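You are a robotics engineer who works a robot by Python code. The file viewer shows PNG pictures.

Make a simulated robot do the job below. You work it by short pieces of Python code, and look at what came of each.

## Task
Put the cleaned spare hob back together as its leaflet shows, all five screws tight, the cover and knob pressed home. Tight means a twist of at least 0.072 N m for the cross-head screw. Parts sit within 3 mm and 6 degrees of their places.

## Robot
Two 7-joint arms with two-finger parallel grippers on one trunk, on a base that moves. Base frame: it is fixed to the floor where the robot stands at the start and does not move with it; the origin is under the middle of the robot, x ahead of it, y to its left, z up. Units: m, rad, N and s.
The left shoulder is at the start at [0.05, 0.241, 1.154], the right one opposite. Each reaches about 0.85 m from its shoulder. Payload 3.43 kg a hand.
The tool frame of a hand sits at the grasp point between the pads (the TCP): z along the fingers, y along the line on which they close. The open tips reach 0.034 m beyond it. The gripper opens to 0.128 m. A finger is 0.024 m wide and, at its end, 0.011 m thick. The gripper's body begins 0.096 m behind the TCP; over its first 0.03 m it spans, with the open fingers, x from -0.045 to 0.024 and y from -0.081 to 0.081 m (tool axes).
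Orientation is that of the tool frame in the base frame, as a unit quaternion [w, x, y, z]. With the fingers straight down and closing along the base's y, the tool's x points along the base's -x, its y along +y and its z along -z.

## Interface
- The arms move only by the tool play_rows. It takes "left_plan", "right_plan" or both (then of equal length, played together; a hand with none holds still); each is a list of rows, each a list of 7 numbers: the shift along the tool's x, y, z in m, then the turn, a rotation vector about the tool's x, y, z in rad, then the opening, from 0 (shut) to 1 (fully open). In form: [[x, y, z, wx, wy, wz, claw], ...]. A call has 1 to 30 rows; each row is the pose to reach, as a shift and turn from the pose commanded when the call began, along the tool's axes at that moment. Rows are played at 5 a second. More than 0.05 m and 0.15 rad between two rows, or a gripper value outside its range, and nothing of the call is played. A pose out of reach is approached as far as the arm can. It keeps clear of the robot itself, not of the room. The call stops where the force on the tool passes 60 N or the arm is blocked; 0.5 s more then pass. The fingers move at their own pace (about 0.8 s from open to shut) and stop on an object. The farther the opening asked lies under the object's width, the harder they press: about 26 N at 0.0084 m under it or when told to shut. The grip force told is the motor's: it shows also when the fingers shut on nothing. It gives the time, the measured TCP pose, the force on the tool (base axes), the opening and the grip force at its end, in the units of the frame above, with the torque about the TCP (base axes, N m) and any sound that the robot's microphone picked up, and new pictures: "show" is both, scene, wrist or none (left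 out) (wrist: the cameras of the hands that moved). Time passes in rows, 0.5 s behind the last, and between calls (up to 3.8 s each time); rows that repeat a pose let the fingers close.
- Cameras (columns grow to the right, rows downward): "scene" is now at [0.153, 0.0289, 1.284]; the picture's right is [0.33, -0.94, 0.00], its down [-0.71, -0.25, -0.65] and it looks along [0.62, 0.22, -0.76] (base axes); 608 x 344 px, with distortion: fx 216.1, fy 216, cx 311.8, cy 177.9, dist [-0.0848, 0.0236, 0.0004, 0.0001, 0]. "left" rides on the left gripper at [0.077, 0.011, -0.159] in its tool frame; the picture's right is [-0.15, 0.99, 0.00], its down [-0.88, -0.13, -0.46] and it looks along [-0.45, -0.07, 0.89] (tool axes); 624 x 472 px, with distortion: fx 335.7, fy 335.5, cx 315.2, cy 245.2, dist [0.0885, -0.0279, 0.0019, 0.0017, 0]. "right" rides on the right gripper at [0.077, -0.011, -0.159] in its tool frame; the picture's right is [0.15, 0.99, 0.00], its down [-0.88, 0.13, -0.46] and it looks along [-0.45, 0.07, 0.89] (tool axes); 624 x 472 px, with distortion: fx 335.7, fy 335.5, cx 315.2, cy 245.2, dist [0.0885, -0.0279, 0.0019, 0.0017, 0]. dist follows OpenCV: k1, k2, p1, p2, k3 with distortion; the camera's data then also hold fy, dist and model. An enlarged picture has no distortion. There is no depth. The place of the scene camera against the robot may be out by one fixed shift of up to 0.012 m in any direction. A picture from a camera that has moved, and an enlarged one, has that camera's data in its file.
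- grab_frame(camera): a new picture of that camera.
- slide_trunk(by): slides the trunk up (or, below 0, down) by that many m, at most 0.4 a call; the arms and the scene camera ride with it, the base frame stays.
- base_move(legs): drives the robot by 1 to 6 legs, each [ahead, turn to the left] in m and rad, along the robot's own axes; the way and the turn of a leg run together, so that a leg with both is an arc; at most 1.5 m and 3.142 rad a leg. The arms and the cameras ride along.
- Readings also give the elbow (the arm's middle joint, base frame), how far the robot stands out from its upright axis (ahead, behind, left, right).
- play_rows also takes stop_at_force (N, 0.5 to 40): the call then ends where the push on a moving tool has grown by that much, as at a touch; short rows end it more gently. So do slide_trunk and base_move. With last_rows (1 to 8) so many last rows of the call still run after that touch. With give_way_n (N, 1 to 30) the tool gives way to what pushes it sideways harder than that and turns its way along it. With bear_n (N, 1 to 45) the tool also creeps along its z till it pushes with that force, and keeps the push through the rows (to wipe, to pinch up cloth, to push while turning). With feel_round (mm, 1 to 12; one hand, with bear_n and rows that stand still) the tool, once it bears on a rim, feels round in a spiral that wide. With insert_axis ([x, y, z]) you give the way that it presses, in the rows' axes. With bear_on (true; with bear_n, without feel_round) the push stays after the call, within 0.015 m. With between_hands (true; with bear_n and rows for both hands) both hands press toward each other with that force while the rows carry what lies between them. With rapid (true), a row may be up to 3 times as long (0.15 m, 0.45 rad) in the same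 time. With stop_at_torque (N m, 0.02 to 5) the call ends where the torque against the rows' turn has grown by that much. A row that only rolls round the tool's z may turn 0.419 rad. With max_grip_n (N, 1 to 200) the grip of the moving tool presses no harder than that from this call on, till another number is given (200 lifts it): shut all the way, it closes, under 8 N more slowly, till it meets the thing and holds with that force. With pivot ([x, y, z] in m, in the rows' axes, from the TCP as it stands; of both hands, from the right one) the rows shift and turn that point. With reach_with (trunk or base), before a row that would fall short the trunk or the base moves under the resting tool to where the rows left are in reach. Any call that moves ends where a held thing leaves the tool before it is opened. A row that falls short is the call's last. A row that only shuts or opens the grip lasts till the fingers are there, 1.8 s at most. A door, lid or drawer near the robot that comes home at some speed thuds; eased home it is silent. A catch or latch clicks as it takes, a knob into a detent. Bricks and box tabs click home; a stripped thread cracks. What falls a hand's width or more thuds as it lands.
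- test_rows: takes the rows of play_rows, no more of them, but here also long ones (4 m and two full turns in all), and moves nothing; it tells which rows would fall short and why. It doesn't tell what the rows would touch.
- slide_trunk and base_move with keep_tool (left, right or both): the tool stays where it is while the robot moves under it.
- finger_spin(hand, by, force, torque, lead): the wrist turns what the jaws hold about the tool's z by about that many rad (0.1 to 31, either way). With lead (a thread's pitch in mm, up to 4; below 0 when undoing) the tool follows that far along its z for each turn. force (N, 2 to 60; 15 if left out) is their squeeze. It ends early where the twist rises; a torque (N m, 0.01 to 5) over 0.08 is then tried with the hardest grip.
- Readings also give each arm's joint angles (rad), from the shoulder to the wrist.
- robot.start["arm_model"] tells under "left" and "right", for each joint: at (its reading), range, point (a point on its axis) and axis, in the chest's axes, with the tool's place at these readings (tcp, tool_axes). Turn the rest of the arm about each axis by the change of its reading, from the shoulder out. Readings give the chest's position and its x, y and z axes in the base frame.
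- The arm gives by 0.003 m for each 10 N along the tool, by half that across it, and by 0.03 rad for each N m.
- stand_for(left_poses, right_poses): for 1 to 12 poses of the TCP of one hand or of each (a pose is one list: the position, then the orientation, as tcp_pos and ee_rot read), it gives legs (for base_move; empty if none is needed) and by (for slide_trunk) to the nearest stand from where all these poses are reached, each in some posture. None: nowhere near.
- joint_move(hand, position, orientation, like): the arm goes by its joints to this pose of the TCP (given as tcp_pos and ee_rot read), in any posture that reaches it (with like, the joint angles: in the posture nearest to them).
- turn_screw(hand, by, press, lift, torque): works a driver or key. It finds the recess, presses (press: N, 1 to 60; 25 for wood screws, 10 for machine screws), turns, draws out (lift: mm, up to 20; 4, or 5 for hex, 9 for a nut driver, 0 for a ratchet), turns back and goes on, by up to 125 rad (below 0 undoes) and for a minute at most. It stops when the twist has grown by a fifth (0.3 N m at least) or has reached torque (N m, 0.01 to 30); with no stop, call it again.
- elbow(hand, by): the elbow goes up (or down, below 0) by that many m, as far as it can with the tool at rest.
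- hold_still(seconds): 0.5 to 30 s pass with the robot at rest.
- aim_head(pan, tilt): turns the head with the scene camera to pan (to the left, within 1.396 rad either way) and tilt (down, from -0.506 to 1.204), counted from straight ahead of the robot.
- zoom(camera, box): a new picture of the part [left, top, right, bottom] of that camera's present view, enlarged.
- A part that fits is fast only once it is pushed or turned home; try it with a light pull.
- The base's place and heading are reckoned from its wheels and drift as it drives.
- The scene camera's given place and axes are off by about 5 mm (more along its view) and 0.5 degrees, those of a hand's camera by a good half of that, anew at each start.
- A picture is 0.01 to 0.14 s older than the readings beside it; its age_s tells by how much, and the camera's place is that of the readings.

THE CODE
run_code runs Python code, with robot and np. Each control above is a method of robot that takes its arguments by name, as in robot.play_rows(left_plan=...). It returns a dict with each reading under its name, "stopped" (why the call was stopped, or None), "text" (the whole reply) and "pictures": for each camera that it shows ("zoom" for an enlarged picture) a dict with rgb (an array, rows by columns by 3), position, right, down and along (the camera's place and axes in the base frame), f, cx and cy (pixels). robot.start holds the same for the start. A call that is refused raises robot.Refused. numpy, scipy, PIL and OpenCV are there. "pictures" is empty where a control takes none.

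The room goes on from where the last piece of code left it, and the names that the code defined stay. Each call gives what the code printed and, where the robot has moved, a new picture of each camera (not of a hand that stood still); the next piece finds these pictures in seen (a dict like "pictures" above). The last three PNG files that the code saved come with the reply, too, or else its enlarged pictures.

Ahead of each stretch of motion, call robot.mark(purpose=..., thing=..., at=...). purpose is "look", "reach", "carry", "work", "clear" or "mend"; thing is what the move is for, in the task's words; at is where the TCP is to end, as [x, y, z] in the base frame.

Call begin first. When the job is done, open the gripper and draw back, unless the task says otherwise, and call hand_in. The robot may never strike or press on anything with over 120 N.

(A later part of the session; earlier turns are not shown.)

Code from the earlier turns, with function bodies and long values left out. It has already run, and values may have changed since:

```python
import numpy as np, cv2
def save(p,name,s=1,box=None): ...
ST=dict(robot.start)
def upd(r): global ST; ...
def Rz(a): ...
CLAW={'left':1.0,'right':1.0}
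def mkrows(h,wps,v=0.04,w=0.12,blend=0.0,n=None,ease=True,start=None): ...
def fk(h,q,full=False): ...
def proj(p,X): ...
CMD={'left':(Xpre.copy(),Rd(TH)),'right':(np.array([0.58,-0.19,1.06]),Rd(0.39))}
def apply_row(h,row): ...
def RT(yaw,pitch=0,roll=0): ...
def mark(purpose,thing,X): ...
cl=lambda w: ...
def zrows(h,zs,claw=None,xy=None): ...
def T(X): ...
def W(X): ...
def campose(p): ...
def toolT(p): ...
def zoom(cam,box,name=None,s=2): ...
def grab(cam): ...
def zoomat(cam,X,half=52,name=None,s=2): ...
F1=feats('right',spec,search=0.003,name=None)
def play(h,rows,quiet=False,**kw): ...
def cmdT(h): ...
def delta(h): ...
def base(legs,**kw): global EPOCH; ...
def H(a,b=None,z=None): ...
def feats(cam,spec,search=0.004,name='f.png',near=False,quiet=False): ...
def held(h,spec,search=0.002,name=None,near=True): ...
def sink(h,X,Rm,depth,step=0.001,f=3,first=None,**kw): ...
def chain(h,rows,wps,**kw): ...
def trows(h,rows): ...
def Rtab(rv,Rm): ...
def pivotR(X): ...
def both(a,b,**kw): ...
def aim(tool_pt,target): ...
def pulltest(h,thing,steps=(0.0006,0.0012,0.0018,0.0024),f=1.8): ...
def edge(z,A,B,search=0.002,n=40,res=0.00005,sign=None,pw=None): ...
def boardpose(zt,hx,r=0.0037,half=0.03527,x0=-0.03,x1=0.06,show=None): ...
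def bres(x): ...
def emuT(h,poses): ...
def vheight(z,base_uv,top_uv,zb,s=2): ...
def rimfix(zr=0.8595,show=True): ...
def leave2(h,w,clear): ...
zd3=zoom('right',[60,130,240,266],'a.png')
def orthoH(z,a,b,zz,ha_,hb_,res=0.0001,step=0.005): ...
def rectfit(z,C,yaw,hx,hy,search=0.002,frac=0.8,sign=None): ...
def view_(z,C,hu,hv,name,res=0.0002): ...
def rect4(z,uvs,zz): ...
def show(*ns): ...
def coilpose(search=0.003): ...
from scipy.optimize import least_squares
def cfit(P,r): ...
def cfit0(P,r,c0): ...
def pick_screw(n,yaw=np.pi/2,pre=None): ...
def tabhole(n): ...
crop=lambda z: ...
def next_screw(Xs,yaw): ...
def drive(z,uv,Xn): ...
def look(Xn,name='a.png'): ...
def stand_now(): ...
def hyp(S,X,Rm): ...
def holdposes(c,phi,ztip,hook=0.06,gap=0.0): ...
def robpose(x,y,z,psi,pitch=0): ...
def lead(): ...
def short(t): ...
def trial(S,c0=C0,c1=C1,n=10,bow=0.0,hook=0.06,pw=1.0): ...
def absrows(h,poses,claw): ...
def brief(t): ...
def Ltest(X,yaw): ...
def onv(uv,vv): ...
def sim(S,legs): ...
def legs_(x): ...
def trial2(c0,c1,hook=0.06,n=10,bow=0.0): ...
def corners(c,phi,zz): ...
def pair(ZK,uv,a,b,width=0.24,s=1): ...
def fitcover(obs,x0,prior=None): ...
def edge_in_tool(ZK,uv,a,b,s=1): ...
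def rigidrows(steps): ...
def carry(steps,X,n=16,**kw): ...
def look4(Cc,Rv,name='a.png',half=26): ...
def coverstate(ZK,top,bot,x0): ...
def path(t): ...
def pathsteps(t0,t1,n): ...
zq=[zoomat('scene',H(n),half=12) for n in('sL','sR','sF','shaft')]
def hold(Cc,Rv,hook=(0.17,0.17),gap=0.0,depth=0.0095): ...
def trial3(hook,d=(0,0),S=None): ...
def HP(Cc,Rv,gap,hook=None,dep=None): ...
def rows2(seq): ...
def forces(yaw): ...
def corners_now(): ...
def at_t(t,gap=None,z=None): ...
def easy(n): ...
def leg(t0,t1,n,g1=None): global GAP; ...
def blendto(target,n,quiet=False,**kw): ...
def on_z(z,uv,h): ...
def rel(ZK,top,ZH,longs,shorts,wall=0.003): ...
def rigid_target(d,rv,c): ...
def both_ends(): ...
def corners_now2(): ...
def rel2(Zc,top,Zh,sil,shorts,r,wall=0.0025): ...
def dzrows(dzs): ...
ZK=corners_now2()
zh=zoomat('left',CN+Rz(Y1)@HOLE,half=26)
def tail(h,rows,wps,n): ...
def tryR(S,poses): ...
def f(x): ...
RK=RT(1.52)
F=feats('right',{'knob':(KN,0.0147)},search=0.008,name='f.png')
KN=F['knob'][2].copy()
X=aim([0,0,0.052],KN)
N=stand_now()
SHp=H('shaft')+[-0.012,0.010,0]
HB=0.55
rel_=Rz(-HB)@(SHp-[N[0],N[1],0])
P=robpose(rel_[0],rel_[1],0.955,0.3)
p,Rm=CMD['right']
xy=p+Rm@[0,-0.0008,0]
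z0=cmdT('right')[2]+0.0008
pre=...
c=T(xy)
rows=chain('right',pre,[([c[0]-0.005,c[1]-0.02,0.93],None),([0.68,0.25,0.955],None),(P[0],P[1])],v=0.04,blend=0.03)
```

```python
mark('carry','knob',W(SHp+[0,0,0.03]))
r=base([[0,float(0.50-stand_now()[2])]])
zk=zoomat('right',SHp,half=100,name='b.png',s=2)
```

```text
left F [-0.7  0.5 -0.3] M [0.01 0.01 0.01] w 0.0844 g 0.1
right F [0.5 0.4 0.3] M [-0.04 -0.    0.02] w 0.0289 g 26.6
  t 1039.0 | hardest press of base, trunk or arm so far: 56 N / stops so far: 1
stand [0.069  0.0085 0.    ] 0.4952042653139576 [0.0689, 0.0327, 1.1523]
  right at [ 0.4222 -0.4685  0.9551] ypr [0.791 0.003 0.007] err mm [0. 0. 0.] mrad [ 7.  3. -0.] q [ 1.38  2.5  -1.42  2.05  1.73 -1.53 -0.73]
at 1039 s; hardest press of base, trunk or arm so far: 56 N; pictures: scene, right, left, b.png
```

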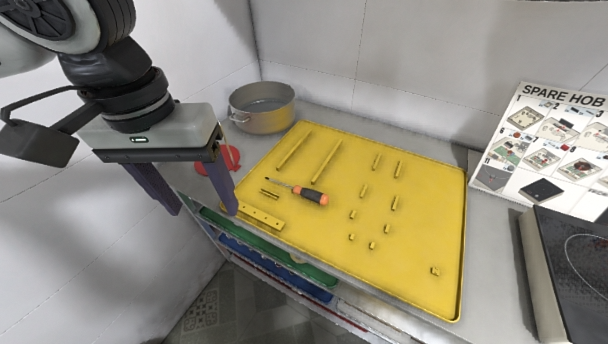

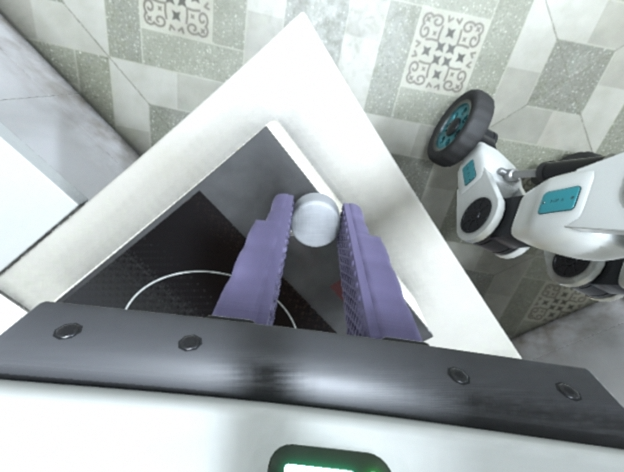

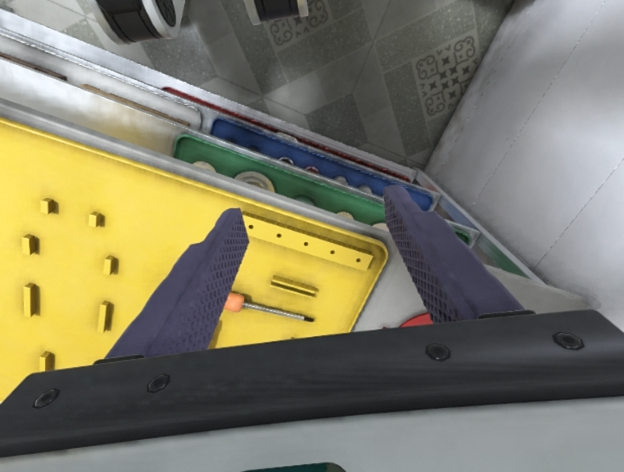

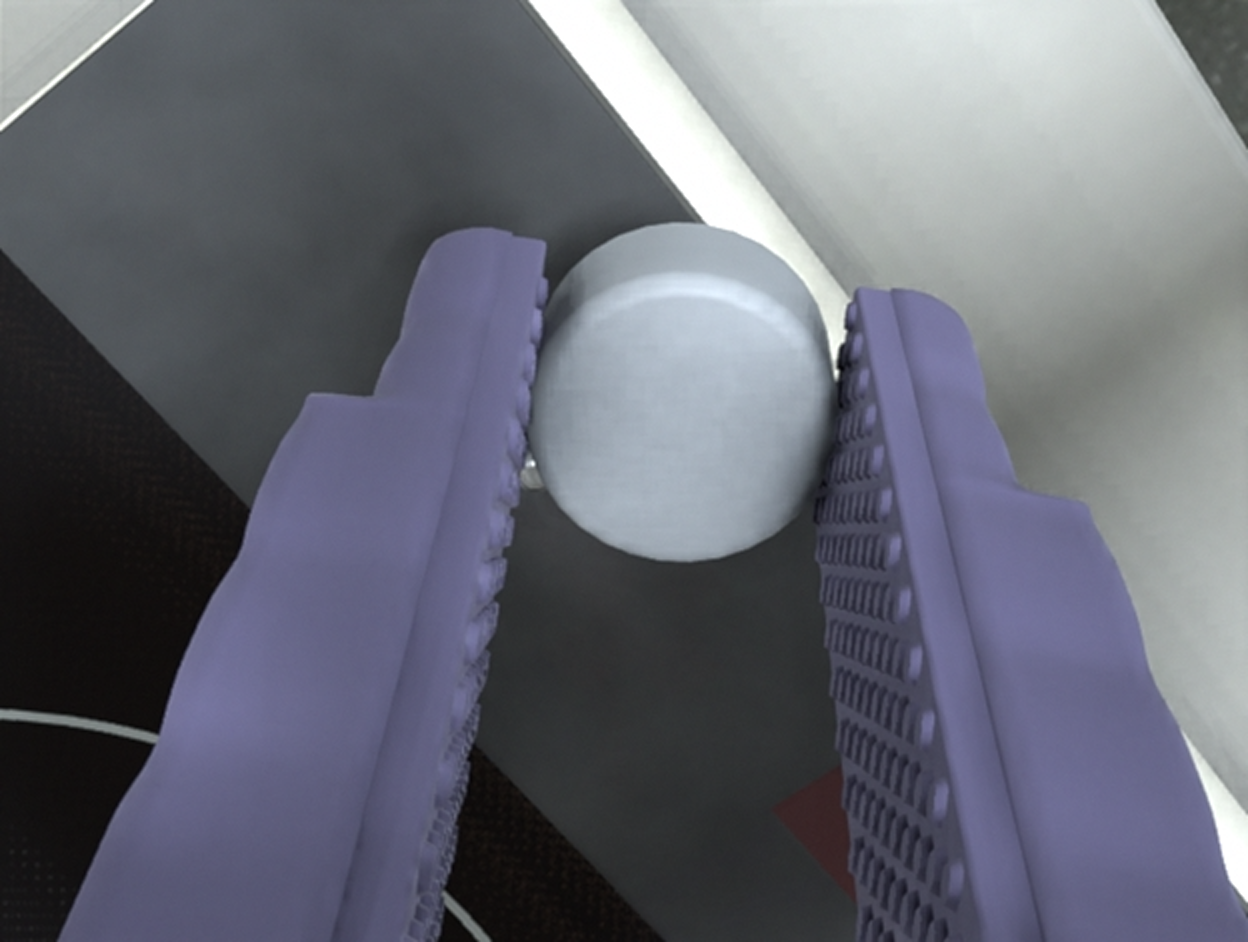

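```python
za=zoom('right',[240,105,292,144]); zb=zoom('right',[400,312,452,351]); zc=zoom('right',[270,212,322,251]); zd=zoom('right',[175,172,227,211])
save(np.vstack([np.hstack([za['rgb'],zb['rgb']]),np.hstack([zc['rgb'],zd['rgb']])]),'a.png')
k=held('right',{'knob':((0,0,0.0222),0.01495)},search=0.002,name='f.png',near=False)
# the shaft against the cover's front corners, from the left camera's pictures of the seated cover
A_=on_z(ZK['Ln'],(123,304),0.867); B_=on_z(ZK['Lf'],(466,278),0.867); print(np.linalg.norm(A_-B_))
e1=(B_-A_)/np.linalg.norm(B_-A_); e2=np.cross(e1,[0,0,1])
for nm,uv,hh in (('shaft',(259,343),0.877),('hole',(289,222),0.867)):
    Q_=on_z(zh,uv,hh)-A_; print(nm,'from the front right corner: left',Q_@e1,'back',Q_@e2)
```

```text
{'knob': [0.15, -0.1, 22.2]}
0.2403829699237455
shaft from the front right corner: left 0.07034964783917323 back 0.03443070933465338
hole from the front right corner: left 0.07025474955081605 back 0.03368247151491075
at 1039 s; hardest press of base, trunk or arm so far: 56 N; pictures: a.png, f.png
```

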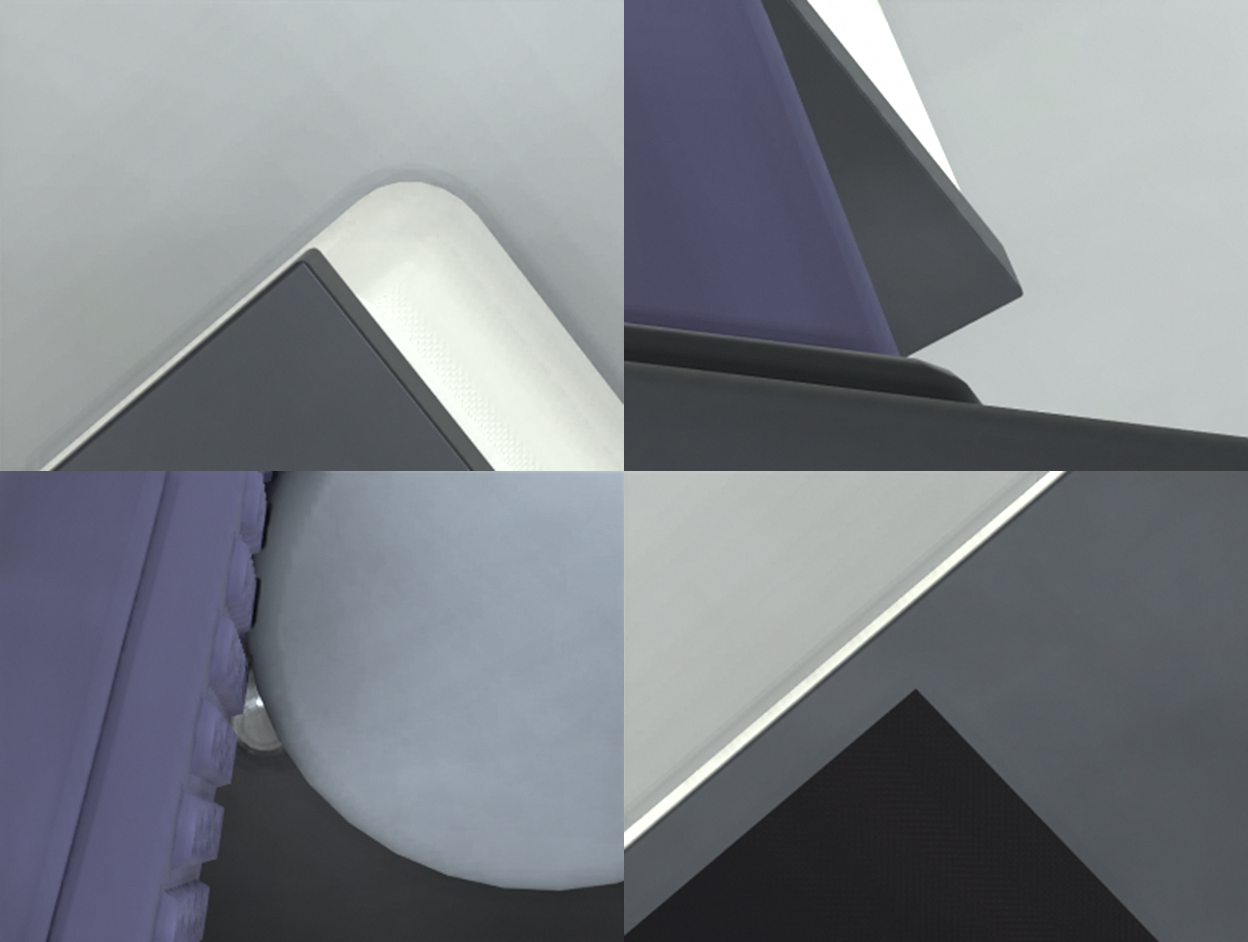

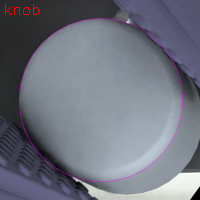

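```python
hc=least_squares(lambda t:(np.linalg.norm(on_z(za,(304,260),t[0])-on_z(zb,(400,294),t[0]))-0.24)*1000,[0.867]).x[0]; print('cover top',hc)
A_=on_z(za,(304,260),hc); B_=on_z(zb,(400,294),hc); e1=(B_-A_)/np.linalg.norm(B_-A_); e2=np.cross(e1,[0,0,1])
rr=lambda P_:np.array([(P_-A_)@e1,(P_-A_)@e2])
print('FR',A_,'yaw',np.arctan2(e2[1],e2[0]),'field corner',rr(on_z(zd,(292,217),hc)),'tip',rr(on_z(zc,(261,255),hc+0.010)))
FIELD=rr(on_z(zd,(292,217),hc)); SHN=A_+0.0701*e1+0.0341*e2+[0,0,0.010]; print(SHN)
KB=np.array([0.00015,-0.0001,0.0367])
X=aim(KB,SHN); X[2]=SHN[2]+0.0367+0.005
p_,M_=toolT(grab('right')); print('tool z',M_[:,2])
RN=Rtab(np.cross(M_[:,2],[0,0,-1.0]),CMD['right'][1])
X=X+(M_@KB-np.array([0,0,-KB[2]]))*[1,1,0]
rows=mkrows('right',[(W([X[0],X[1],X[2]+0.012]),RN,None),(W(X),None,None)],v=0.016,blend=0.008,start=CMD['right'])
assert trows('right',rows)
mark('carry','knob',W(X))
r=play('right',rows)
za=zoomat('right',A_,half=26); zd=zoomat('right',A_+FIELD[0]*e1+FIELD[1]*e2,half=26); ze=zoomat('right',A_+0.03*e1,half=26); zf=zoomat('right',A_+0.15*e2,half=26)
save(np.vstack([np.hstack([za['rgb'],zd['rgb']]),np.hstack([ze['rgb'],zf['rgb']])]),'a.png')
```

```text
cover top 0.8674539775692791
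FR [ 0.4235 -0.5258  0.8675] yaw 0.025946852757400492 field corner [0.0038 0.07  ] tip [0.0712 0.0341]
[ 0.4557 -0.4548  0.8775]
  off mm [ 33.84  13.57 -41.19]
tool z [-0.0033  0.0078 -1.    ]
5 rows: every row is in reach
right F [-0.4 -1.  -0.8] M [-0.02  0.01  0.01] w 0.0289 g 26.1
  t 1040.2 | hardest press of base, trunk or arm so far: 56 N / stops so far: 1
  right at [ 0.455  -0.4539  0.9181] ypr [ 0.793 -0.     0.   ] err mm [-0.9  0.9 -1.1] mrad [8. 4. 1.] q [ 1.37  2.37 -1.52  2.03  1.66 -1.43 -0.64]
at 1040 s; hardest press of base, trunk or arm so far: 56 N; pictures: scene, right, a.png
```

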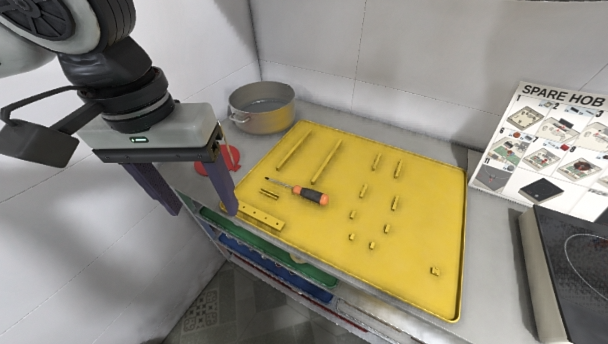

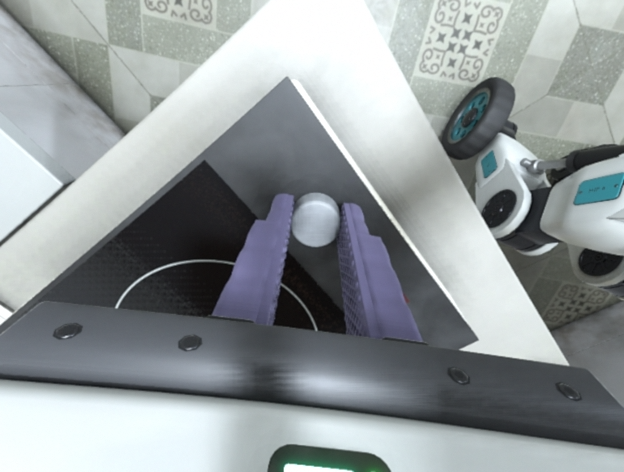

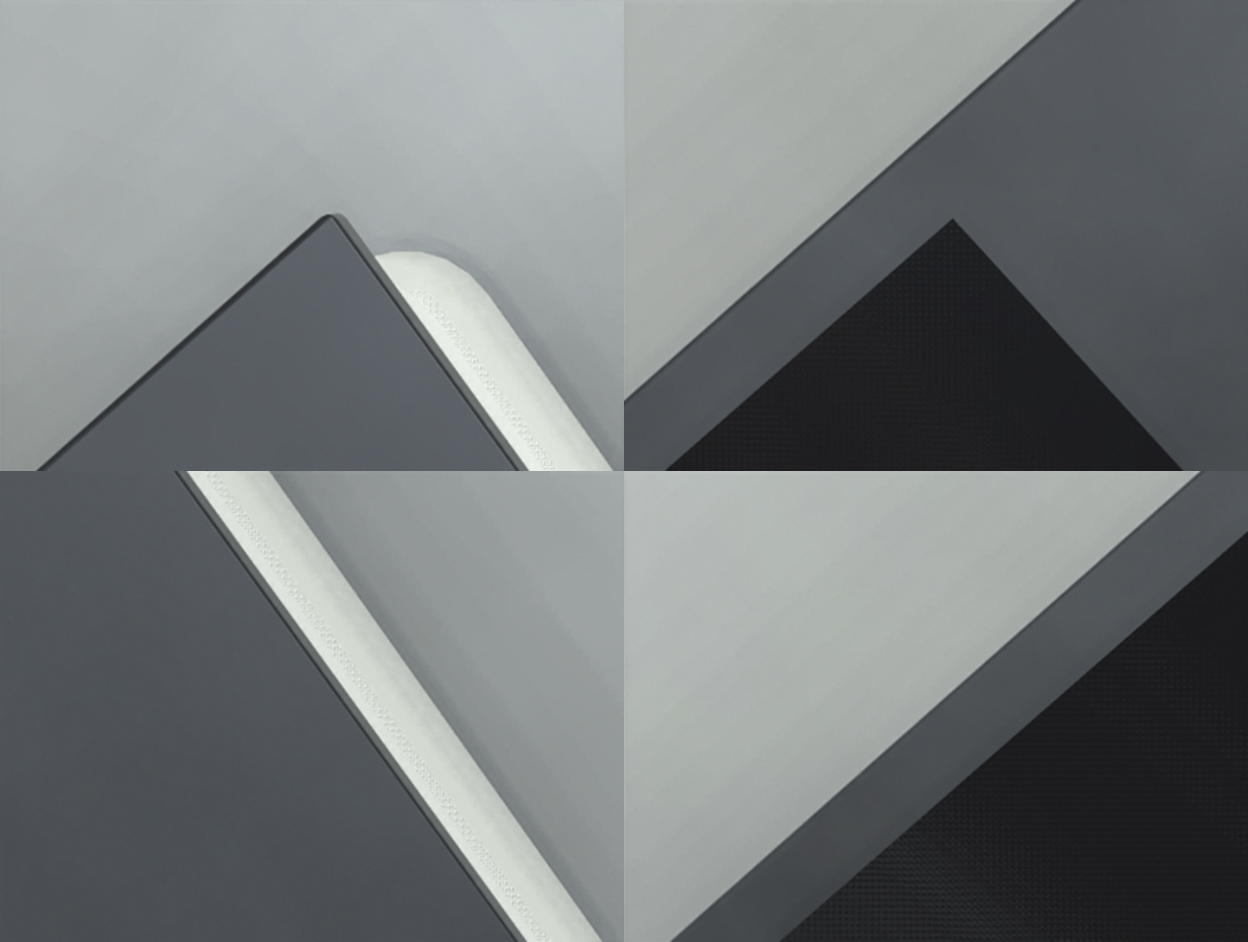

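```python
zb=zoomat('right',B_,half=26); save(zb,'b.png',1)
print(proj(zb,B_))
```

```text
[313.8564 235.1747]
at 1040 s; hardest press of base, trunk or arm so far: 56 N; pictures: b.png
```

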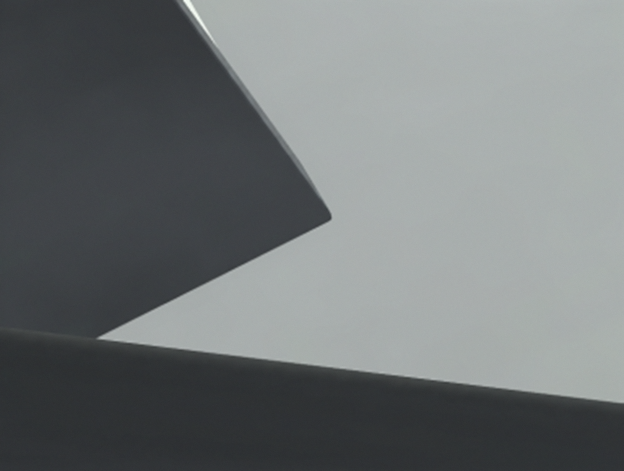

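```python
ua,ub=(331,212),(333,218)
hc=least_squares(lambda t:(np.linalg.norm(on_z(za,ua,t[0])-on_z(zb,ub,t[0]))-0.24)*1000,[0.867]).x[0]; print('cover top',hc)
A_=on_z(za,ua,hc); B_=on_z(zb,ub,hc); e1=(B_-A_)/np.linalg.norm(B_-A_); e2=np.cross(e1,[0,0,1])
print('FR',A_,'yaw',np.arctan2(e2[1],e2[0]),'field corner',rr(on_z(zd,(328,218),hc)))
SHN=A_+0.0702*e1+0.0341*e2+[0,0,0.010]; print(SHN)
X=aim(KB,SHN)
mark('work','knob',W(X+[0,0,-0.012]))
r=sink('right',X,None,0.016,step=0.001,f=4,first=[0.0005,0.0015])
def knob_air():
    p,M=toolT(grab('right')); print('  knob bottom over the cover mm',((p+M@KB)[2]-hc)*1000,'off',((p+M@KB-SHN)[:2]*1000).round(2))
knob_air()
k=held('right',{'knob':((0,0,0.0222),0.01495)},search=0.002,name='f.png',near=False)
zk=zoomat('right',SHN,half=52,name='b.png',s=1)
```

```text
cover top 0.8670646730174604
FR [ 0.4222 -0.526   0.8671] yaw 0.02773055614676013 field corner [0.0038 0.07  ]
[ 0.4544 -0.4549  0.8771]
  off mm [-0.02 -0.49 -4.87]
right F [-0.3 -0.9 -0.1] M [ 0.    0.01 -0.02] w 0.0289 g 26.4
  t 1043.7 | heard: snap / hardest press of base, trunk or arm so far: 56 N / stops so far: 1 / stopped in row 15 (right hand): the force on the tool changed by as much as was asked; the commanded pose now lies on the row's line, as far along as the tool got
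  right at [ 0.454  -0.4543  0.907 ] ypr [0.792 0.002 0.002] err mm [-1.9  0.9  0. ] mrad [10.  3.  1.] q [ 1.37  2.37 -1.55  2.03  1.65 -1.4  -0.64]
  sank to 0.9070
  knob bottom over the cover mm 3.1152955526522197 off [ 0.01 -0.13]
{'knob': [0.13, -0.08, 22.2]}
at 1044 s; hardest press of base, trunk or arm so far: 56 N; pictures: scene, right, f.png, b.png
```

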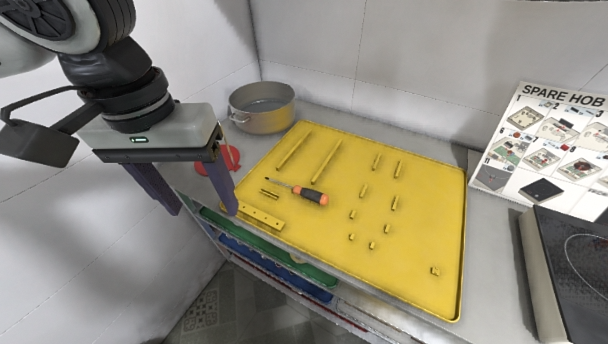

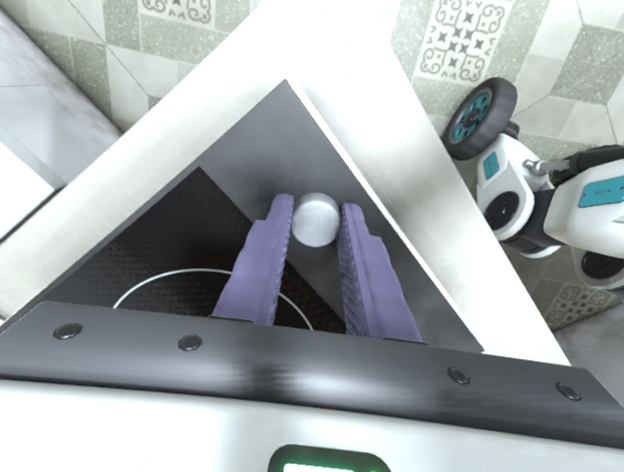

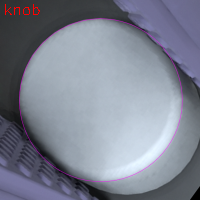

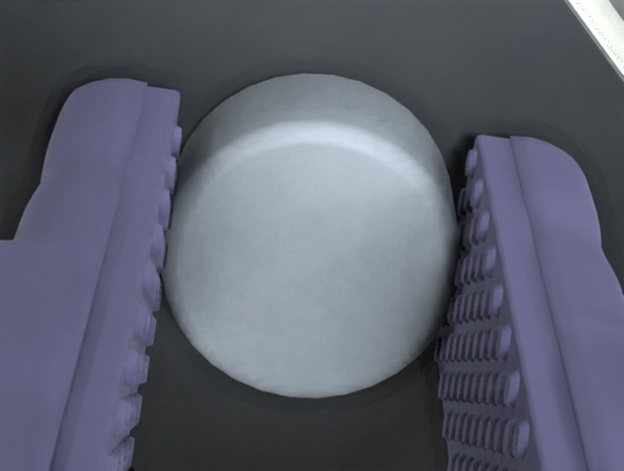

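```python
z0=cmdT('right')[2]
mark('work','knob',W(cmdT('right')+[0,0,-0.003]))
r=play('right',zrows('right',[z0-0.0015,z0-0.003,z0-0.004])); knob_air()
k=held('right',{'knob':((0,0,0.0222),0.01495)},search=0.002,name=None,near=False)
mark('work','knob',W(cmdT('right')+[0,0,0.006]))
r=play('right',zrows('right',[z0-0.002,z0,z0+0.0012,z0+0.002])); knob_air()
k=held('right',{'knob':((0,0,0.0222),0.01495)},search=0.002,name='f.png',near=False)
```

```text
right F [ 0.3 -0.1 10.4] M [0.07 0.08 0.02] w 0.0289 g 26.4
  t 1044.4 | hardest press of base, trunk or arm so far: 56 N / stops so far: 1
  right at [ 0.4545 -0.4541  0.9069] ypr [0.792 0.001 0.002] err mm [-1.4  1.2  3.9] mrad [10.  4.  0.] q [ 1.37  2.37 -1.56  2.03  1.65 -1.39 -0.64]
  knob bottom over the cover mm 2.975945527945112 off [0.49 0.11]
{'knob': [0.12, -0.09, 22.2]}
right F [-0.3  0.6  0.2] M [-0.04  0.01  0.02] w 0.0289 g 26.3
  t 1045.6 | hardest press of base, trunk or arm so far: 56 N / stops so far: 1
  right at [ 0.4543 -0.4544  0.9092] ypr [ 0.792 -0.    -0.   ] err mm [-1.6  0.9  0.3] mrad [8. 3. 0.] q [ 1.36  2.37 -1.55  2.03  1.65 -1.4  -0.64]
  knob bottom over the cover mm 5.535378861157958 off [ 0.67 -0.64]
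{'knob': [0.11, -0.09, 22.2]}
at 1046 s; hardest press of base, trunk or arm so far: 56 N; pictures: scene, f.png
```

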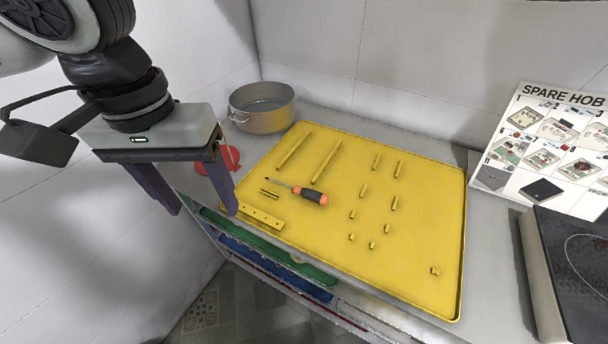

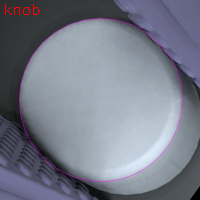

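```python
r=robot.hold_still(seconds=6)
print(r['text'])
upd(r)
```

```text
t: 1051.6
left_tcp_pos: [0.1419, 0.4071, 1.0282]
left_ee_rot: [0.0, -0.442, 0.897, 0.0]
left_ft_force: [0.1, -0.3, 0.6]
left_mean force: [0.04, -0.14, 0.0]
left_moment: [-0.01, -0.01, 0.0]
left_gripper_width: 0.0844
left_grasp_force: 0.1
left_joint angles: [1.71, 0.817, -1.307, 2.178, 1.862, -1.81, 1.412]
left_elbow: [-0.1225, 0.5273, 1.1895]
right_tcp_pos: [0.6082, -0.2335, 0.9091]
right_ee_rot: [0.0, -0.569, 0.822, 0.0]
right_ft_force: [0.3, -0.1, 0.0]
right_mean force: [0.05, 0.05, -0.58]
right_moment: [0.0, -0.01, 0.04]
right_gripper_width: 0.0289
right_grasp_force: 26.4
right_joint angles: [1.363, 2.368, -1.546, 2.032, 1.651, -1.396, -0.637]
right_elbow: [0.3484, -0.3761, 1.1949]
trunk travel left (down, up): [-0.323, 0.078]
robot x, y, heading: [0.0692, 0.0327, 0.913]
stands out: [0.384, 0.28, 0.519, 0.659]
chest position: [0.069, 0.0325, 1.1523]
chest axes: [[0.6111, 0.7916, 0.0], [-0.7916, 0.6111, 0.0], [0.0, 0.0, 1.0]]
head pan, tilt: [0.0, 0.85]
hardest press of base, trunk or arm so far: 56 N
stops so far: 1
at 1052 s; hardest press of base, trunk or arm so far: 56 N; pictures: scene
```

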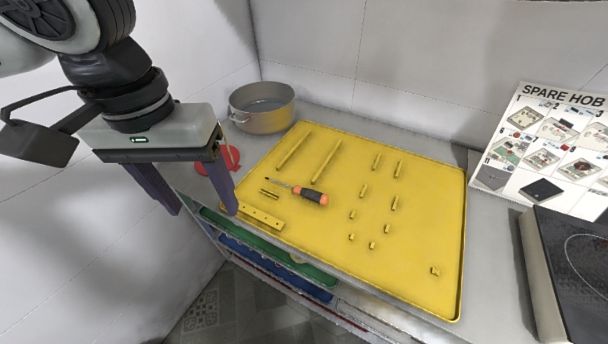

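```python
mark('work','knob',W(np.r_[cmdT('right')[:2],z0-0.003]))
r=play('right',zrows('right',[z0+0.001,z0,z0-0.0015,z0-0.003])); knob_air()
k=held('right',{'knob':((0,0,0.0222),0.01495)},search=0.002,name='f.png',near=False)
za=zoomat('right',A_,half=26); zb=zoomat('right',B_,half=26); save(np.hstack([za['rgb'],zb['rgb']]),'a.png')
```

```text
right F [ 0.5 -1.1  7.6] M [0.05 0.08 0.02] w 0.0289 g 25.9
  t 1052.5 | hardest press of base, trunk or arm so far: 56 N / stops so far: 1
  right at [ 0.4539 -0.4556  0.9079] ypr [ 0.792  0.002 -0.   ] err mm [-2.  -0.3  3.9] mrad [9. 1. 0.] q [ 1.36  2.37 -1.55  2.03  1.65 -1.39 -0.64]
  knob bottom over the cover mm 5.494305530538091 off [-0.52 -0.52]
{'knob': [0.1, -0.09, 22.2]}
at 1053 s; hardest press of base, trunk or arm so far: 56 N; pictures: scene, f.png, a.png
```

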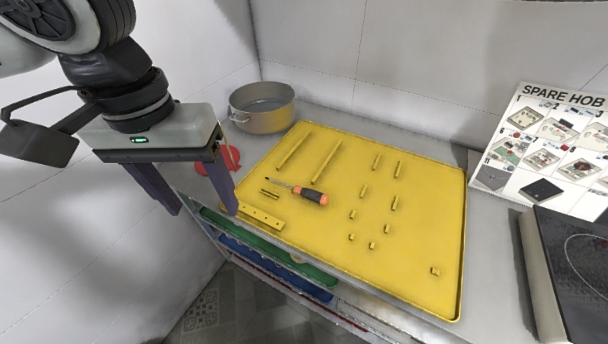

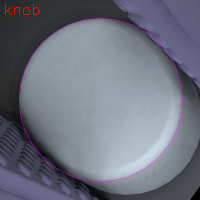

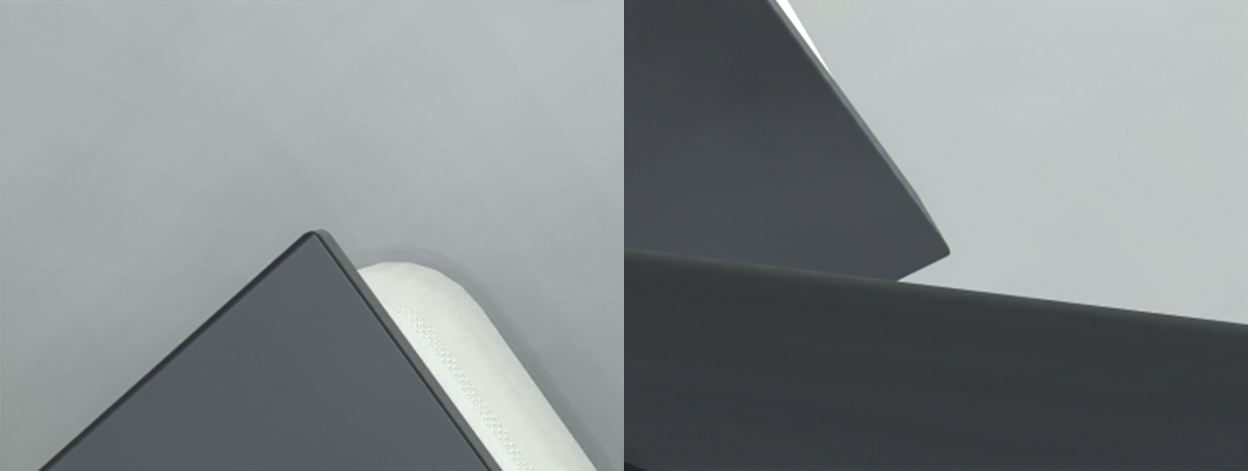

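```python
def knob_rel(za,ua,zb,ub):
    h_=least_squares(lambda t:(np.linalg.norm(on_z(za,ua,t[0])-on_z(zb,ub,t[0]))-0.24)*1000,[0.867]).x[0]
    A=on_z(za,ua,h_); B=on_z(zb,ub,h_); f1=(B-A)/np.linalg.norm(B-A); f2=np.cross(f1,[0,0,1]); p,M=toolT(za); Q=p+M@KB-A
    print('cover top %.4f  tool z %.4f  knob bottom: left %.2f back %.2f over %.2f mm'%(h_,p[2],Q@f1*1000,Q@f2*1000,Q[2]*1000), 'tool axis',M[:,2])
knob_rel(za,(316,231),zb,(327,253))
print(ST['right_tcp_pos'], ST['right_joint angles'])
p3,_=fk('right',ST['right_joint angles']); print(p3[2]+ST['chest position'][2])
for q,cz in (([1.363, 2.368, -1.546, 2.032, 1.651, -1.396, -0.637],1.1523),): print('at the pull',fk('right',q)[0][2]+cz)
```

```text
cover top 0.8687  tool z 0.9093  knob bottom: left 69.62 back 33.85 over 3.86 mm tool axis [ 0.0014  0.0031 -1.    ]
[0.6095, -0.2353, 0.9066] [1.365, 2.367, -1.553, 2.026, 1.649, -1.391, -0.641]
0.9077321400220523
at the pull 0.9094530284059994
at 1053 s; hardest press of base, trunk or arm so far: 56 N; pictures: none, as the robot has not moved
```

```python
mark('work','knob',CMD['right'][0])
m0=ST['right_moment']
rows=[[0,0,0,0,0,a,0.0] for a in (0.004,0.008,0.012,0.016,0.020,0.020,0.020)]
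r=upd(robot.play_rows(right_plan=rows,stop_at_torque=0.1)); print(m0); print('\n'.join(l for l in r['text'].split('\n') if not l.startswith('left')))
print(r['stopped'])
```

```text
[0.01, 0.09, 0.02]
t: 1054.0
right_tcp_pos: [0.6095, -0.2353, 0.9066]
right_ee_rot: [0.0, -0.561, 0.828, 0.001]
right_ft_force: [-0.5, -1.4, 7.0]
right_mean force: [-0.03, -0.6, 7.26]
right_moment: [0.0, 0.05, 0.03]
right_gripper_width: 0.0289
right_grasp_force: 26.2
right_joint angles: [1.363, 2.367, -1.553, 2.026, 1.651, -1.391, -0.623]
right_elbow: [0.3495, -0.3773, 1.1959]
right joints allow a turn about the tool's z of: [3.665, -2.269]
trunk travel left (down, up): [-0.323, 0.078]
robot x, y, heading: [0.0692, 0.0327, 0.913]
stands out: [0.384, 0.28, 0.519, 0.66]
chest position: [0.0684, 0.0328, 1.1523]
chest axes: [[0.6111, 0.7916, 0.0002], [-0.7916, 0.6111, -0.0007], [-0.0007, 0.0003, 1.0]]
head pan, tilt: [0.0, 0.85]
hardest press of base, trunk or arm so far: 56 N
stops so far: 1
None
at 1054 s; hardest press of base, trunk or arm so far: 56 N; pictures: scene
```

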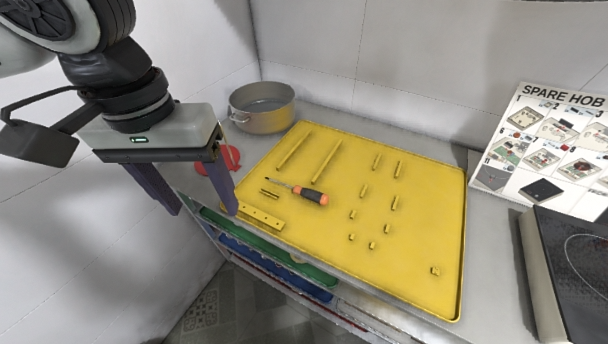

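```python
apply_row('right',rows[-1])
found=[]
def walk(n,o,d=0):
    if isinstance(o,dict) and 'rgb' in o and 'P' in o: found.append((n,o)); return
    if d<3:
        if isinstance(o,dict):
            for k_,v_ in list(o.items()): walk(n+'[%r]'%(k_,),v_,d+1)
        elif isinstance(o,(list,tuple)) and len(o)<60:
            for i_,v_ in enumerate(o): walk(n+'[%d]'%i_,v_,d+1)
for n_,o_ in list(globals().items()):
    if n_ not in('found','__builtins__','o_'): walk(n_,o_)
seenid=set(); L_=[]
for n_,o_ in found:
    if id(o_) in seenid: continue
    seenid.add(id(o_)); rgb=o_['rgb'].astype(int); br=((rgb[...,0]>rgb[...,1]+25)&(rgb[...,1]>rgb[...,2]+25)&(rgb[...,0]<1.9*rgb[...,1])&(rgb[...,0]>1.3*rgb[...,1])).mean()
    L_.append((n_,o_,br))
print(len(L_))
L_.sort(key=lambda x:-x[2]); L_=L_[:30]
ims=[cv2.putText(cv2.resize(o_['rgb'],(208,157)),n_[:22],(2,12),0,0.4,(255,0,0),1) for n_,o_,_ in L_]
while len(ims)%6: ims.append(np.zeros((157,208,3),np.uint8))
save(np.vstack([np.hstack(ims[i:i+6]) for i in range(0,len(ims),6)]),'a.png')
import os; print(sorted(os.listdir('.'))[:80])
```

```text
183
['.link', '.mark', '.new', '.shown', 'a.png', 'b.png', 'c.png', 'f.png', 'g.png', 'g_left.png', 'g_right.png', 'g_scene.png', 'now.json', 'pics', 'printed.txt', 's.png', 'w.png', 'x.png']
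at 1054 s; hardest press of base, trunk or arm so far: 56 N; pictures: a.png
```

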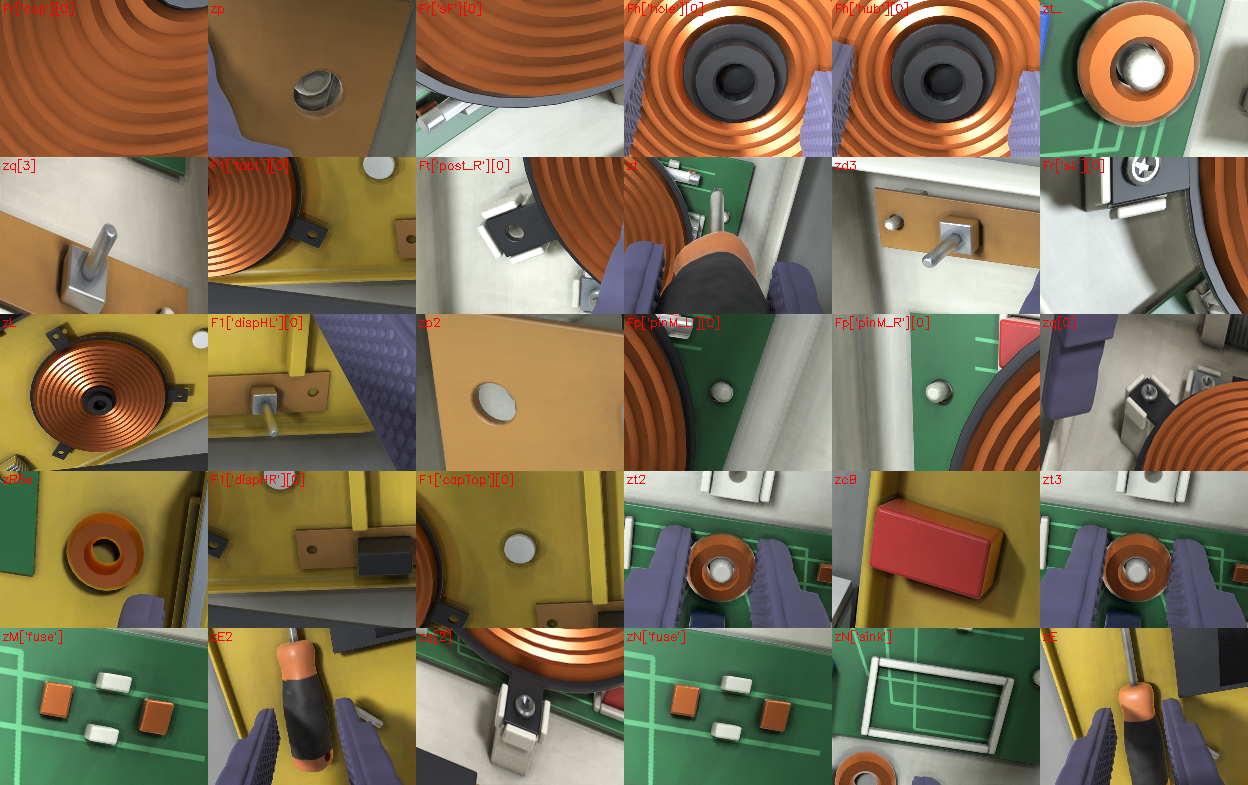

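```python
P4=[zq[3],zd3,F1['dispHR'][0],F1['dispHL'][0]]
ims=[np.pad(p['rgb'],((0,472-p['rgb'].shape[0]),(0,624-p['rgb'].shape[1]),(0,0))) for p in P4]
save(np.vstack([np.hstack(ims[:2]),np.hstack(ims[2:])]),'a.png')
print([(p['cam'],p['rgb'].shape,campose(p)[0]) for p in P4])
```

```text
[('scene', (346, 608, 3), array([ 0.2205, -0.3581,  1.2896])), ('right', (471, 624, 3), array([ 0.3796, -0.3858,  1.034 ])), ('right', (471, 624, 3), array([0.5404, 0.2878, 1.1912])), ('right', (471, 624, 3), array([0.5404, 0.2878, 1.1912]))]
at 1054 s; hardest press of base, trunk or arm so far: 56 N; pictures: a.png
```

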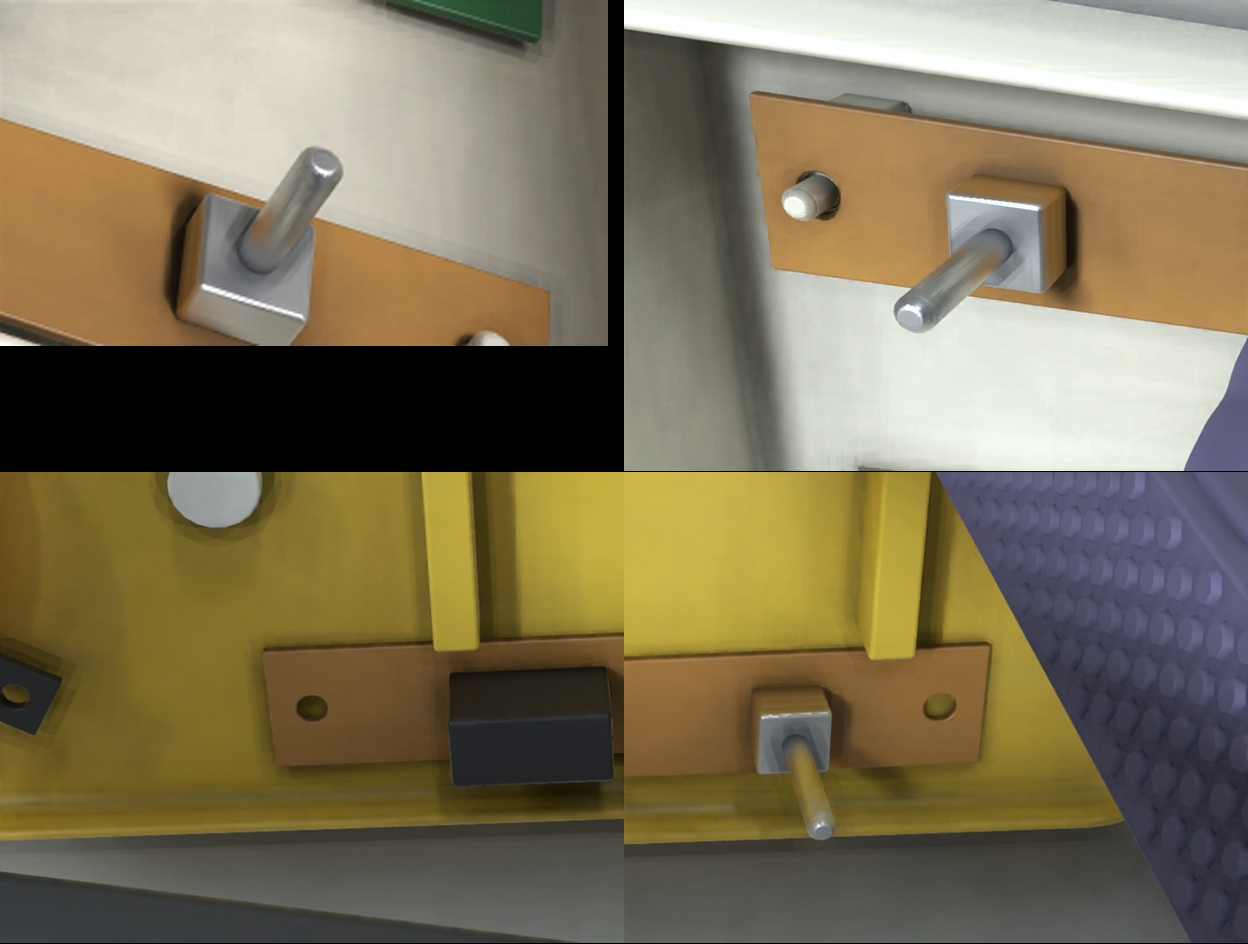

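```python
def height(z,foot,topuv,z0_):
    P0=on_z(z,foot,z0_); s=least_squares(lambda t:(on_z(z,topuv,t[0])-P0)[:2]*1000,[z0_+0.01]); return round((s.x[0]-z0_)*1000,1),np.round(s.fun,2)
print('display',height(P4[2],(452,202),(450,249),0.8066),height(P4[2],(606,196),(611,243),0.8066))
print('encoder',height(P4[3],(130,217),(136,243),0.8066),'shaft',height(P4[3],(163,245),(198,358),0.8066))
print('pin over board',height(P4[1],(193,193),(173,204),0.834),'shaft',height(P4[1],(391,236),(287,316),0.834))
```

```text
display (np.float64(18.3), array([-0.01, -0.17])) (np.float64(18.4), array([-0.01,  0.12]))
encoder (np.float64(10.1), array([ 0.12, -0.4 ])) shaft (np.float64(41.4), array([ 0.11, -0.34]))
pin over board (np.float64(6.5), array([-0.06, -0.04])) shaft (np.float64(38.9), array([-0.93, -1.02]))
at 1054 s; hardest press of base, trunk or arm so far: 56 N; pictures: none, as the robot has not moved
```

```python
mark('clear','knob',W(np.r_[cmdT('right')[:2],0.955]))
rows=zrows('right',[z0-0.0005])+zrows('right',[z0-0.0005],claw=cl(0.048))+zrows('right',[z0+0.004,z0+0.016,z0+0.035,0.955],claw=cl(0.048))
r=play('right',rows)
r=upd(robot.hold_still(seconds=3)); print(r['right_mean force'],r['left_mean force'])
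za=zoomat('right',A_,half=26); zb=zoomat('right',B_,half=26); zk=zoomat('right',SHN+[0,0,0.003],half=39); zd=zoomat('right',A_+FIELD[0]*e1+FIELD[1]*e2,half=26)
save(np.vstack([np.hstack([za['rgb'],zb['rgb']]),np.hstack([zk['rgb'],zd['rgb']])]),'a.png')
```

```text
right F [-0.6  0.3  0.4] M [-0.03  0.   -0.02] w 0.0478 g 0.0
  t 1056.0 | hardest press of base, trunk or arm so far: 56 N / stops so far: 1
  right at [ 0.454  -0.4554  0.9546] ypr [ 0.773  0.002 -0.001] err mm [-2.  -0.1 -0.4] mrad [9. 1. 1.] q [ 1.33  2.39 -1.39  2.02  1.74 -1.51 -0.64]
[-0.01, 0.15, -0.05] [0.04, 0.09, -0.01]
at 1059 s; hardest press of base, trunk or arm so far: 56 N; pictures: scene, right, a.png
```

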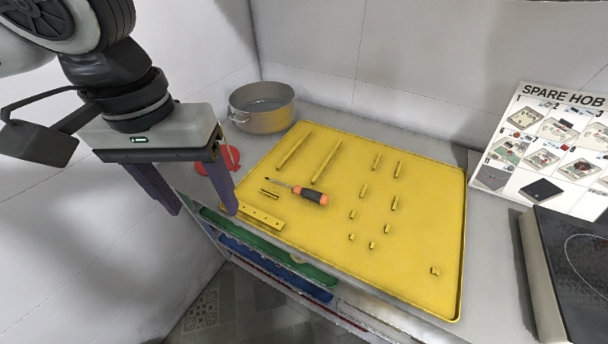

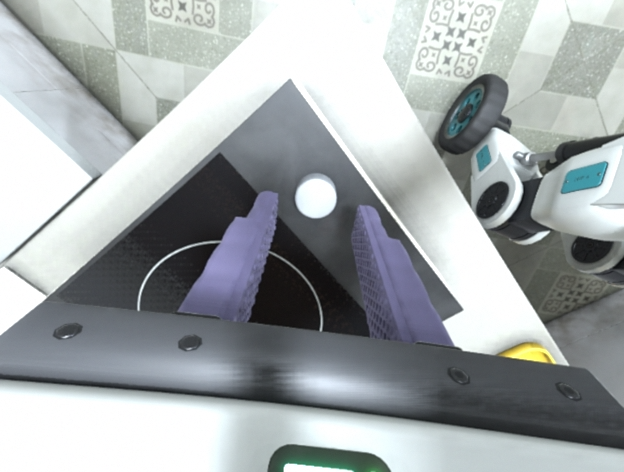

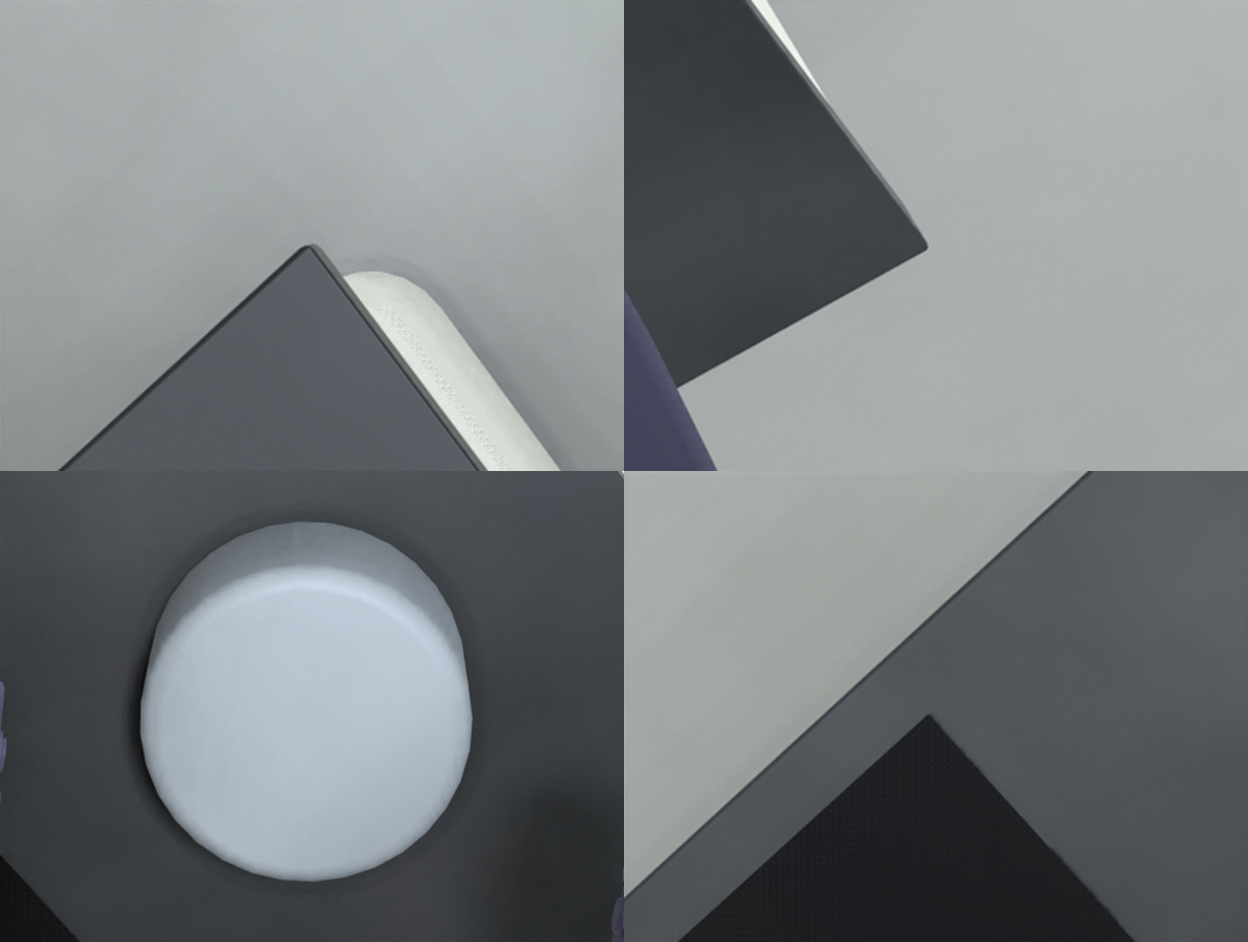

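```python
print('t',ST['t'],cmdT('right'),CLAW)
ua,ub=(309,244),(306,247)
h_=least_squares(lambda t:(np.linalg.norm(on_z(za,ua,t[0])-on_z(zb,ub,t[0]))-0.24)*1000,[0.867]).x[0]
A=on_z(za,ua,h_); B=on_z(zb,ub,h_); f1=(B-A)/np.linalg.norm(B-A); f2=np.cross(f1,[0,0,1]); print('cover top',h_,A)
def fitc(pts,r):
    s=least_squares(lambda x:[(np.linalg.norm(on_z(zk,p,x[2])[:2]-x[:2])-r)*1000 for p in pts],[*SHN[:2],0.88],x_scale=0.001); Q=s.x-A
    return (np.array([Q@f1,Q@f2,Q[2]])*1000).round(2),np.round(s.fun,2)
print('top rim',fitc([(140,243),(472,246),(305,409),(190,366),(422,365)],0.015))
for dz in (0.002,0.003,0.004): 
    pts=[on_z(zk,p,h_+dz) for p in ((305,49),(215,78),(400,80))]; c=A+0.0702*f1+0.0341*f2
    print('bottom rim at',dz,[round(np.linalg.norm((p-c)[:2])*1000,2) for p in pts])
zs=zoom('scene',[255,165,345,216],'b.png',2)
g=grab('scene'); im=cv2.resize(g['rgb'],None,fx=2,fy=2,interpolation=cv2.INTER_CUBIC)
for X_ in ([0.659,-0.085,0.817],[0.507,-0.088,0.808],[0.705,-0.085,0.817]): cv2.circle(im,tuple((proj(g,X_)*2).astype(int)),5,(255,0,0),1)
save(im,'c.png')
```

```text
t 1059.0 [ 0.4559 -0.4553  0.955 ] {'left': 0.6640625, 'right': 0.375}
cover top 0.8674680518544432 [ 0.4227 -0.5257  0.8675]
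top rim (array([70.01, 34.25, 17.07]), array([-0.03,  0.01, -0.07,  0.08,  0.02]))
bottom rim at 0.002 [np.float64(14.9), np.float64(14.98), np.float64(14.67)]
bottom rim at 0.003 [np.float64(15.16), np.float64(15.18), np.float64(14.89)]
bottom rim at 0.004 [np.float64(15.43), np.float64(15.39), np.float64(15.1)]
at 1059 s; hardest press of base, trunk or arm so far: 56 N; pictures: b.png, c.png
```

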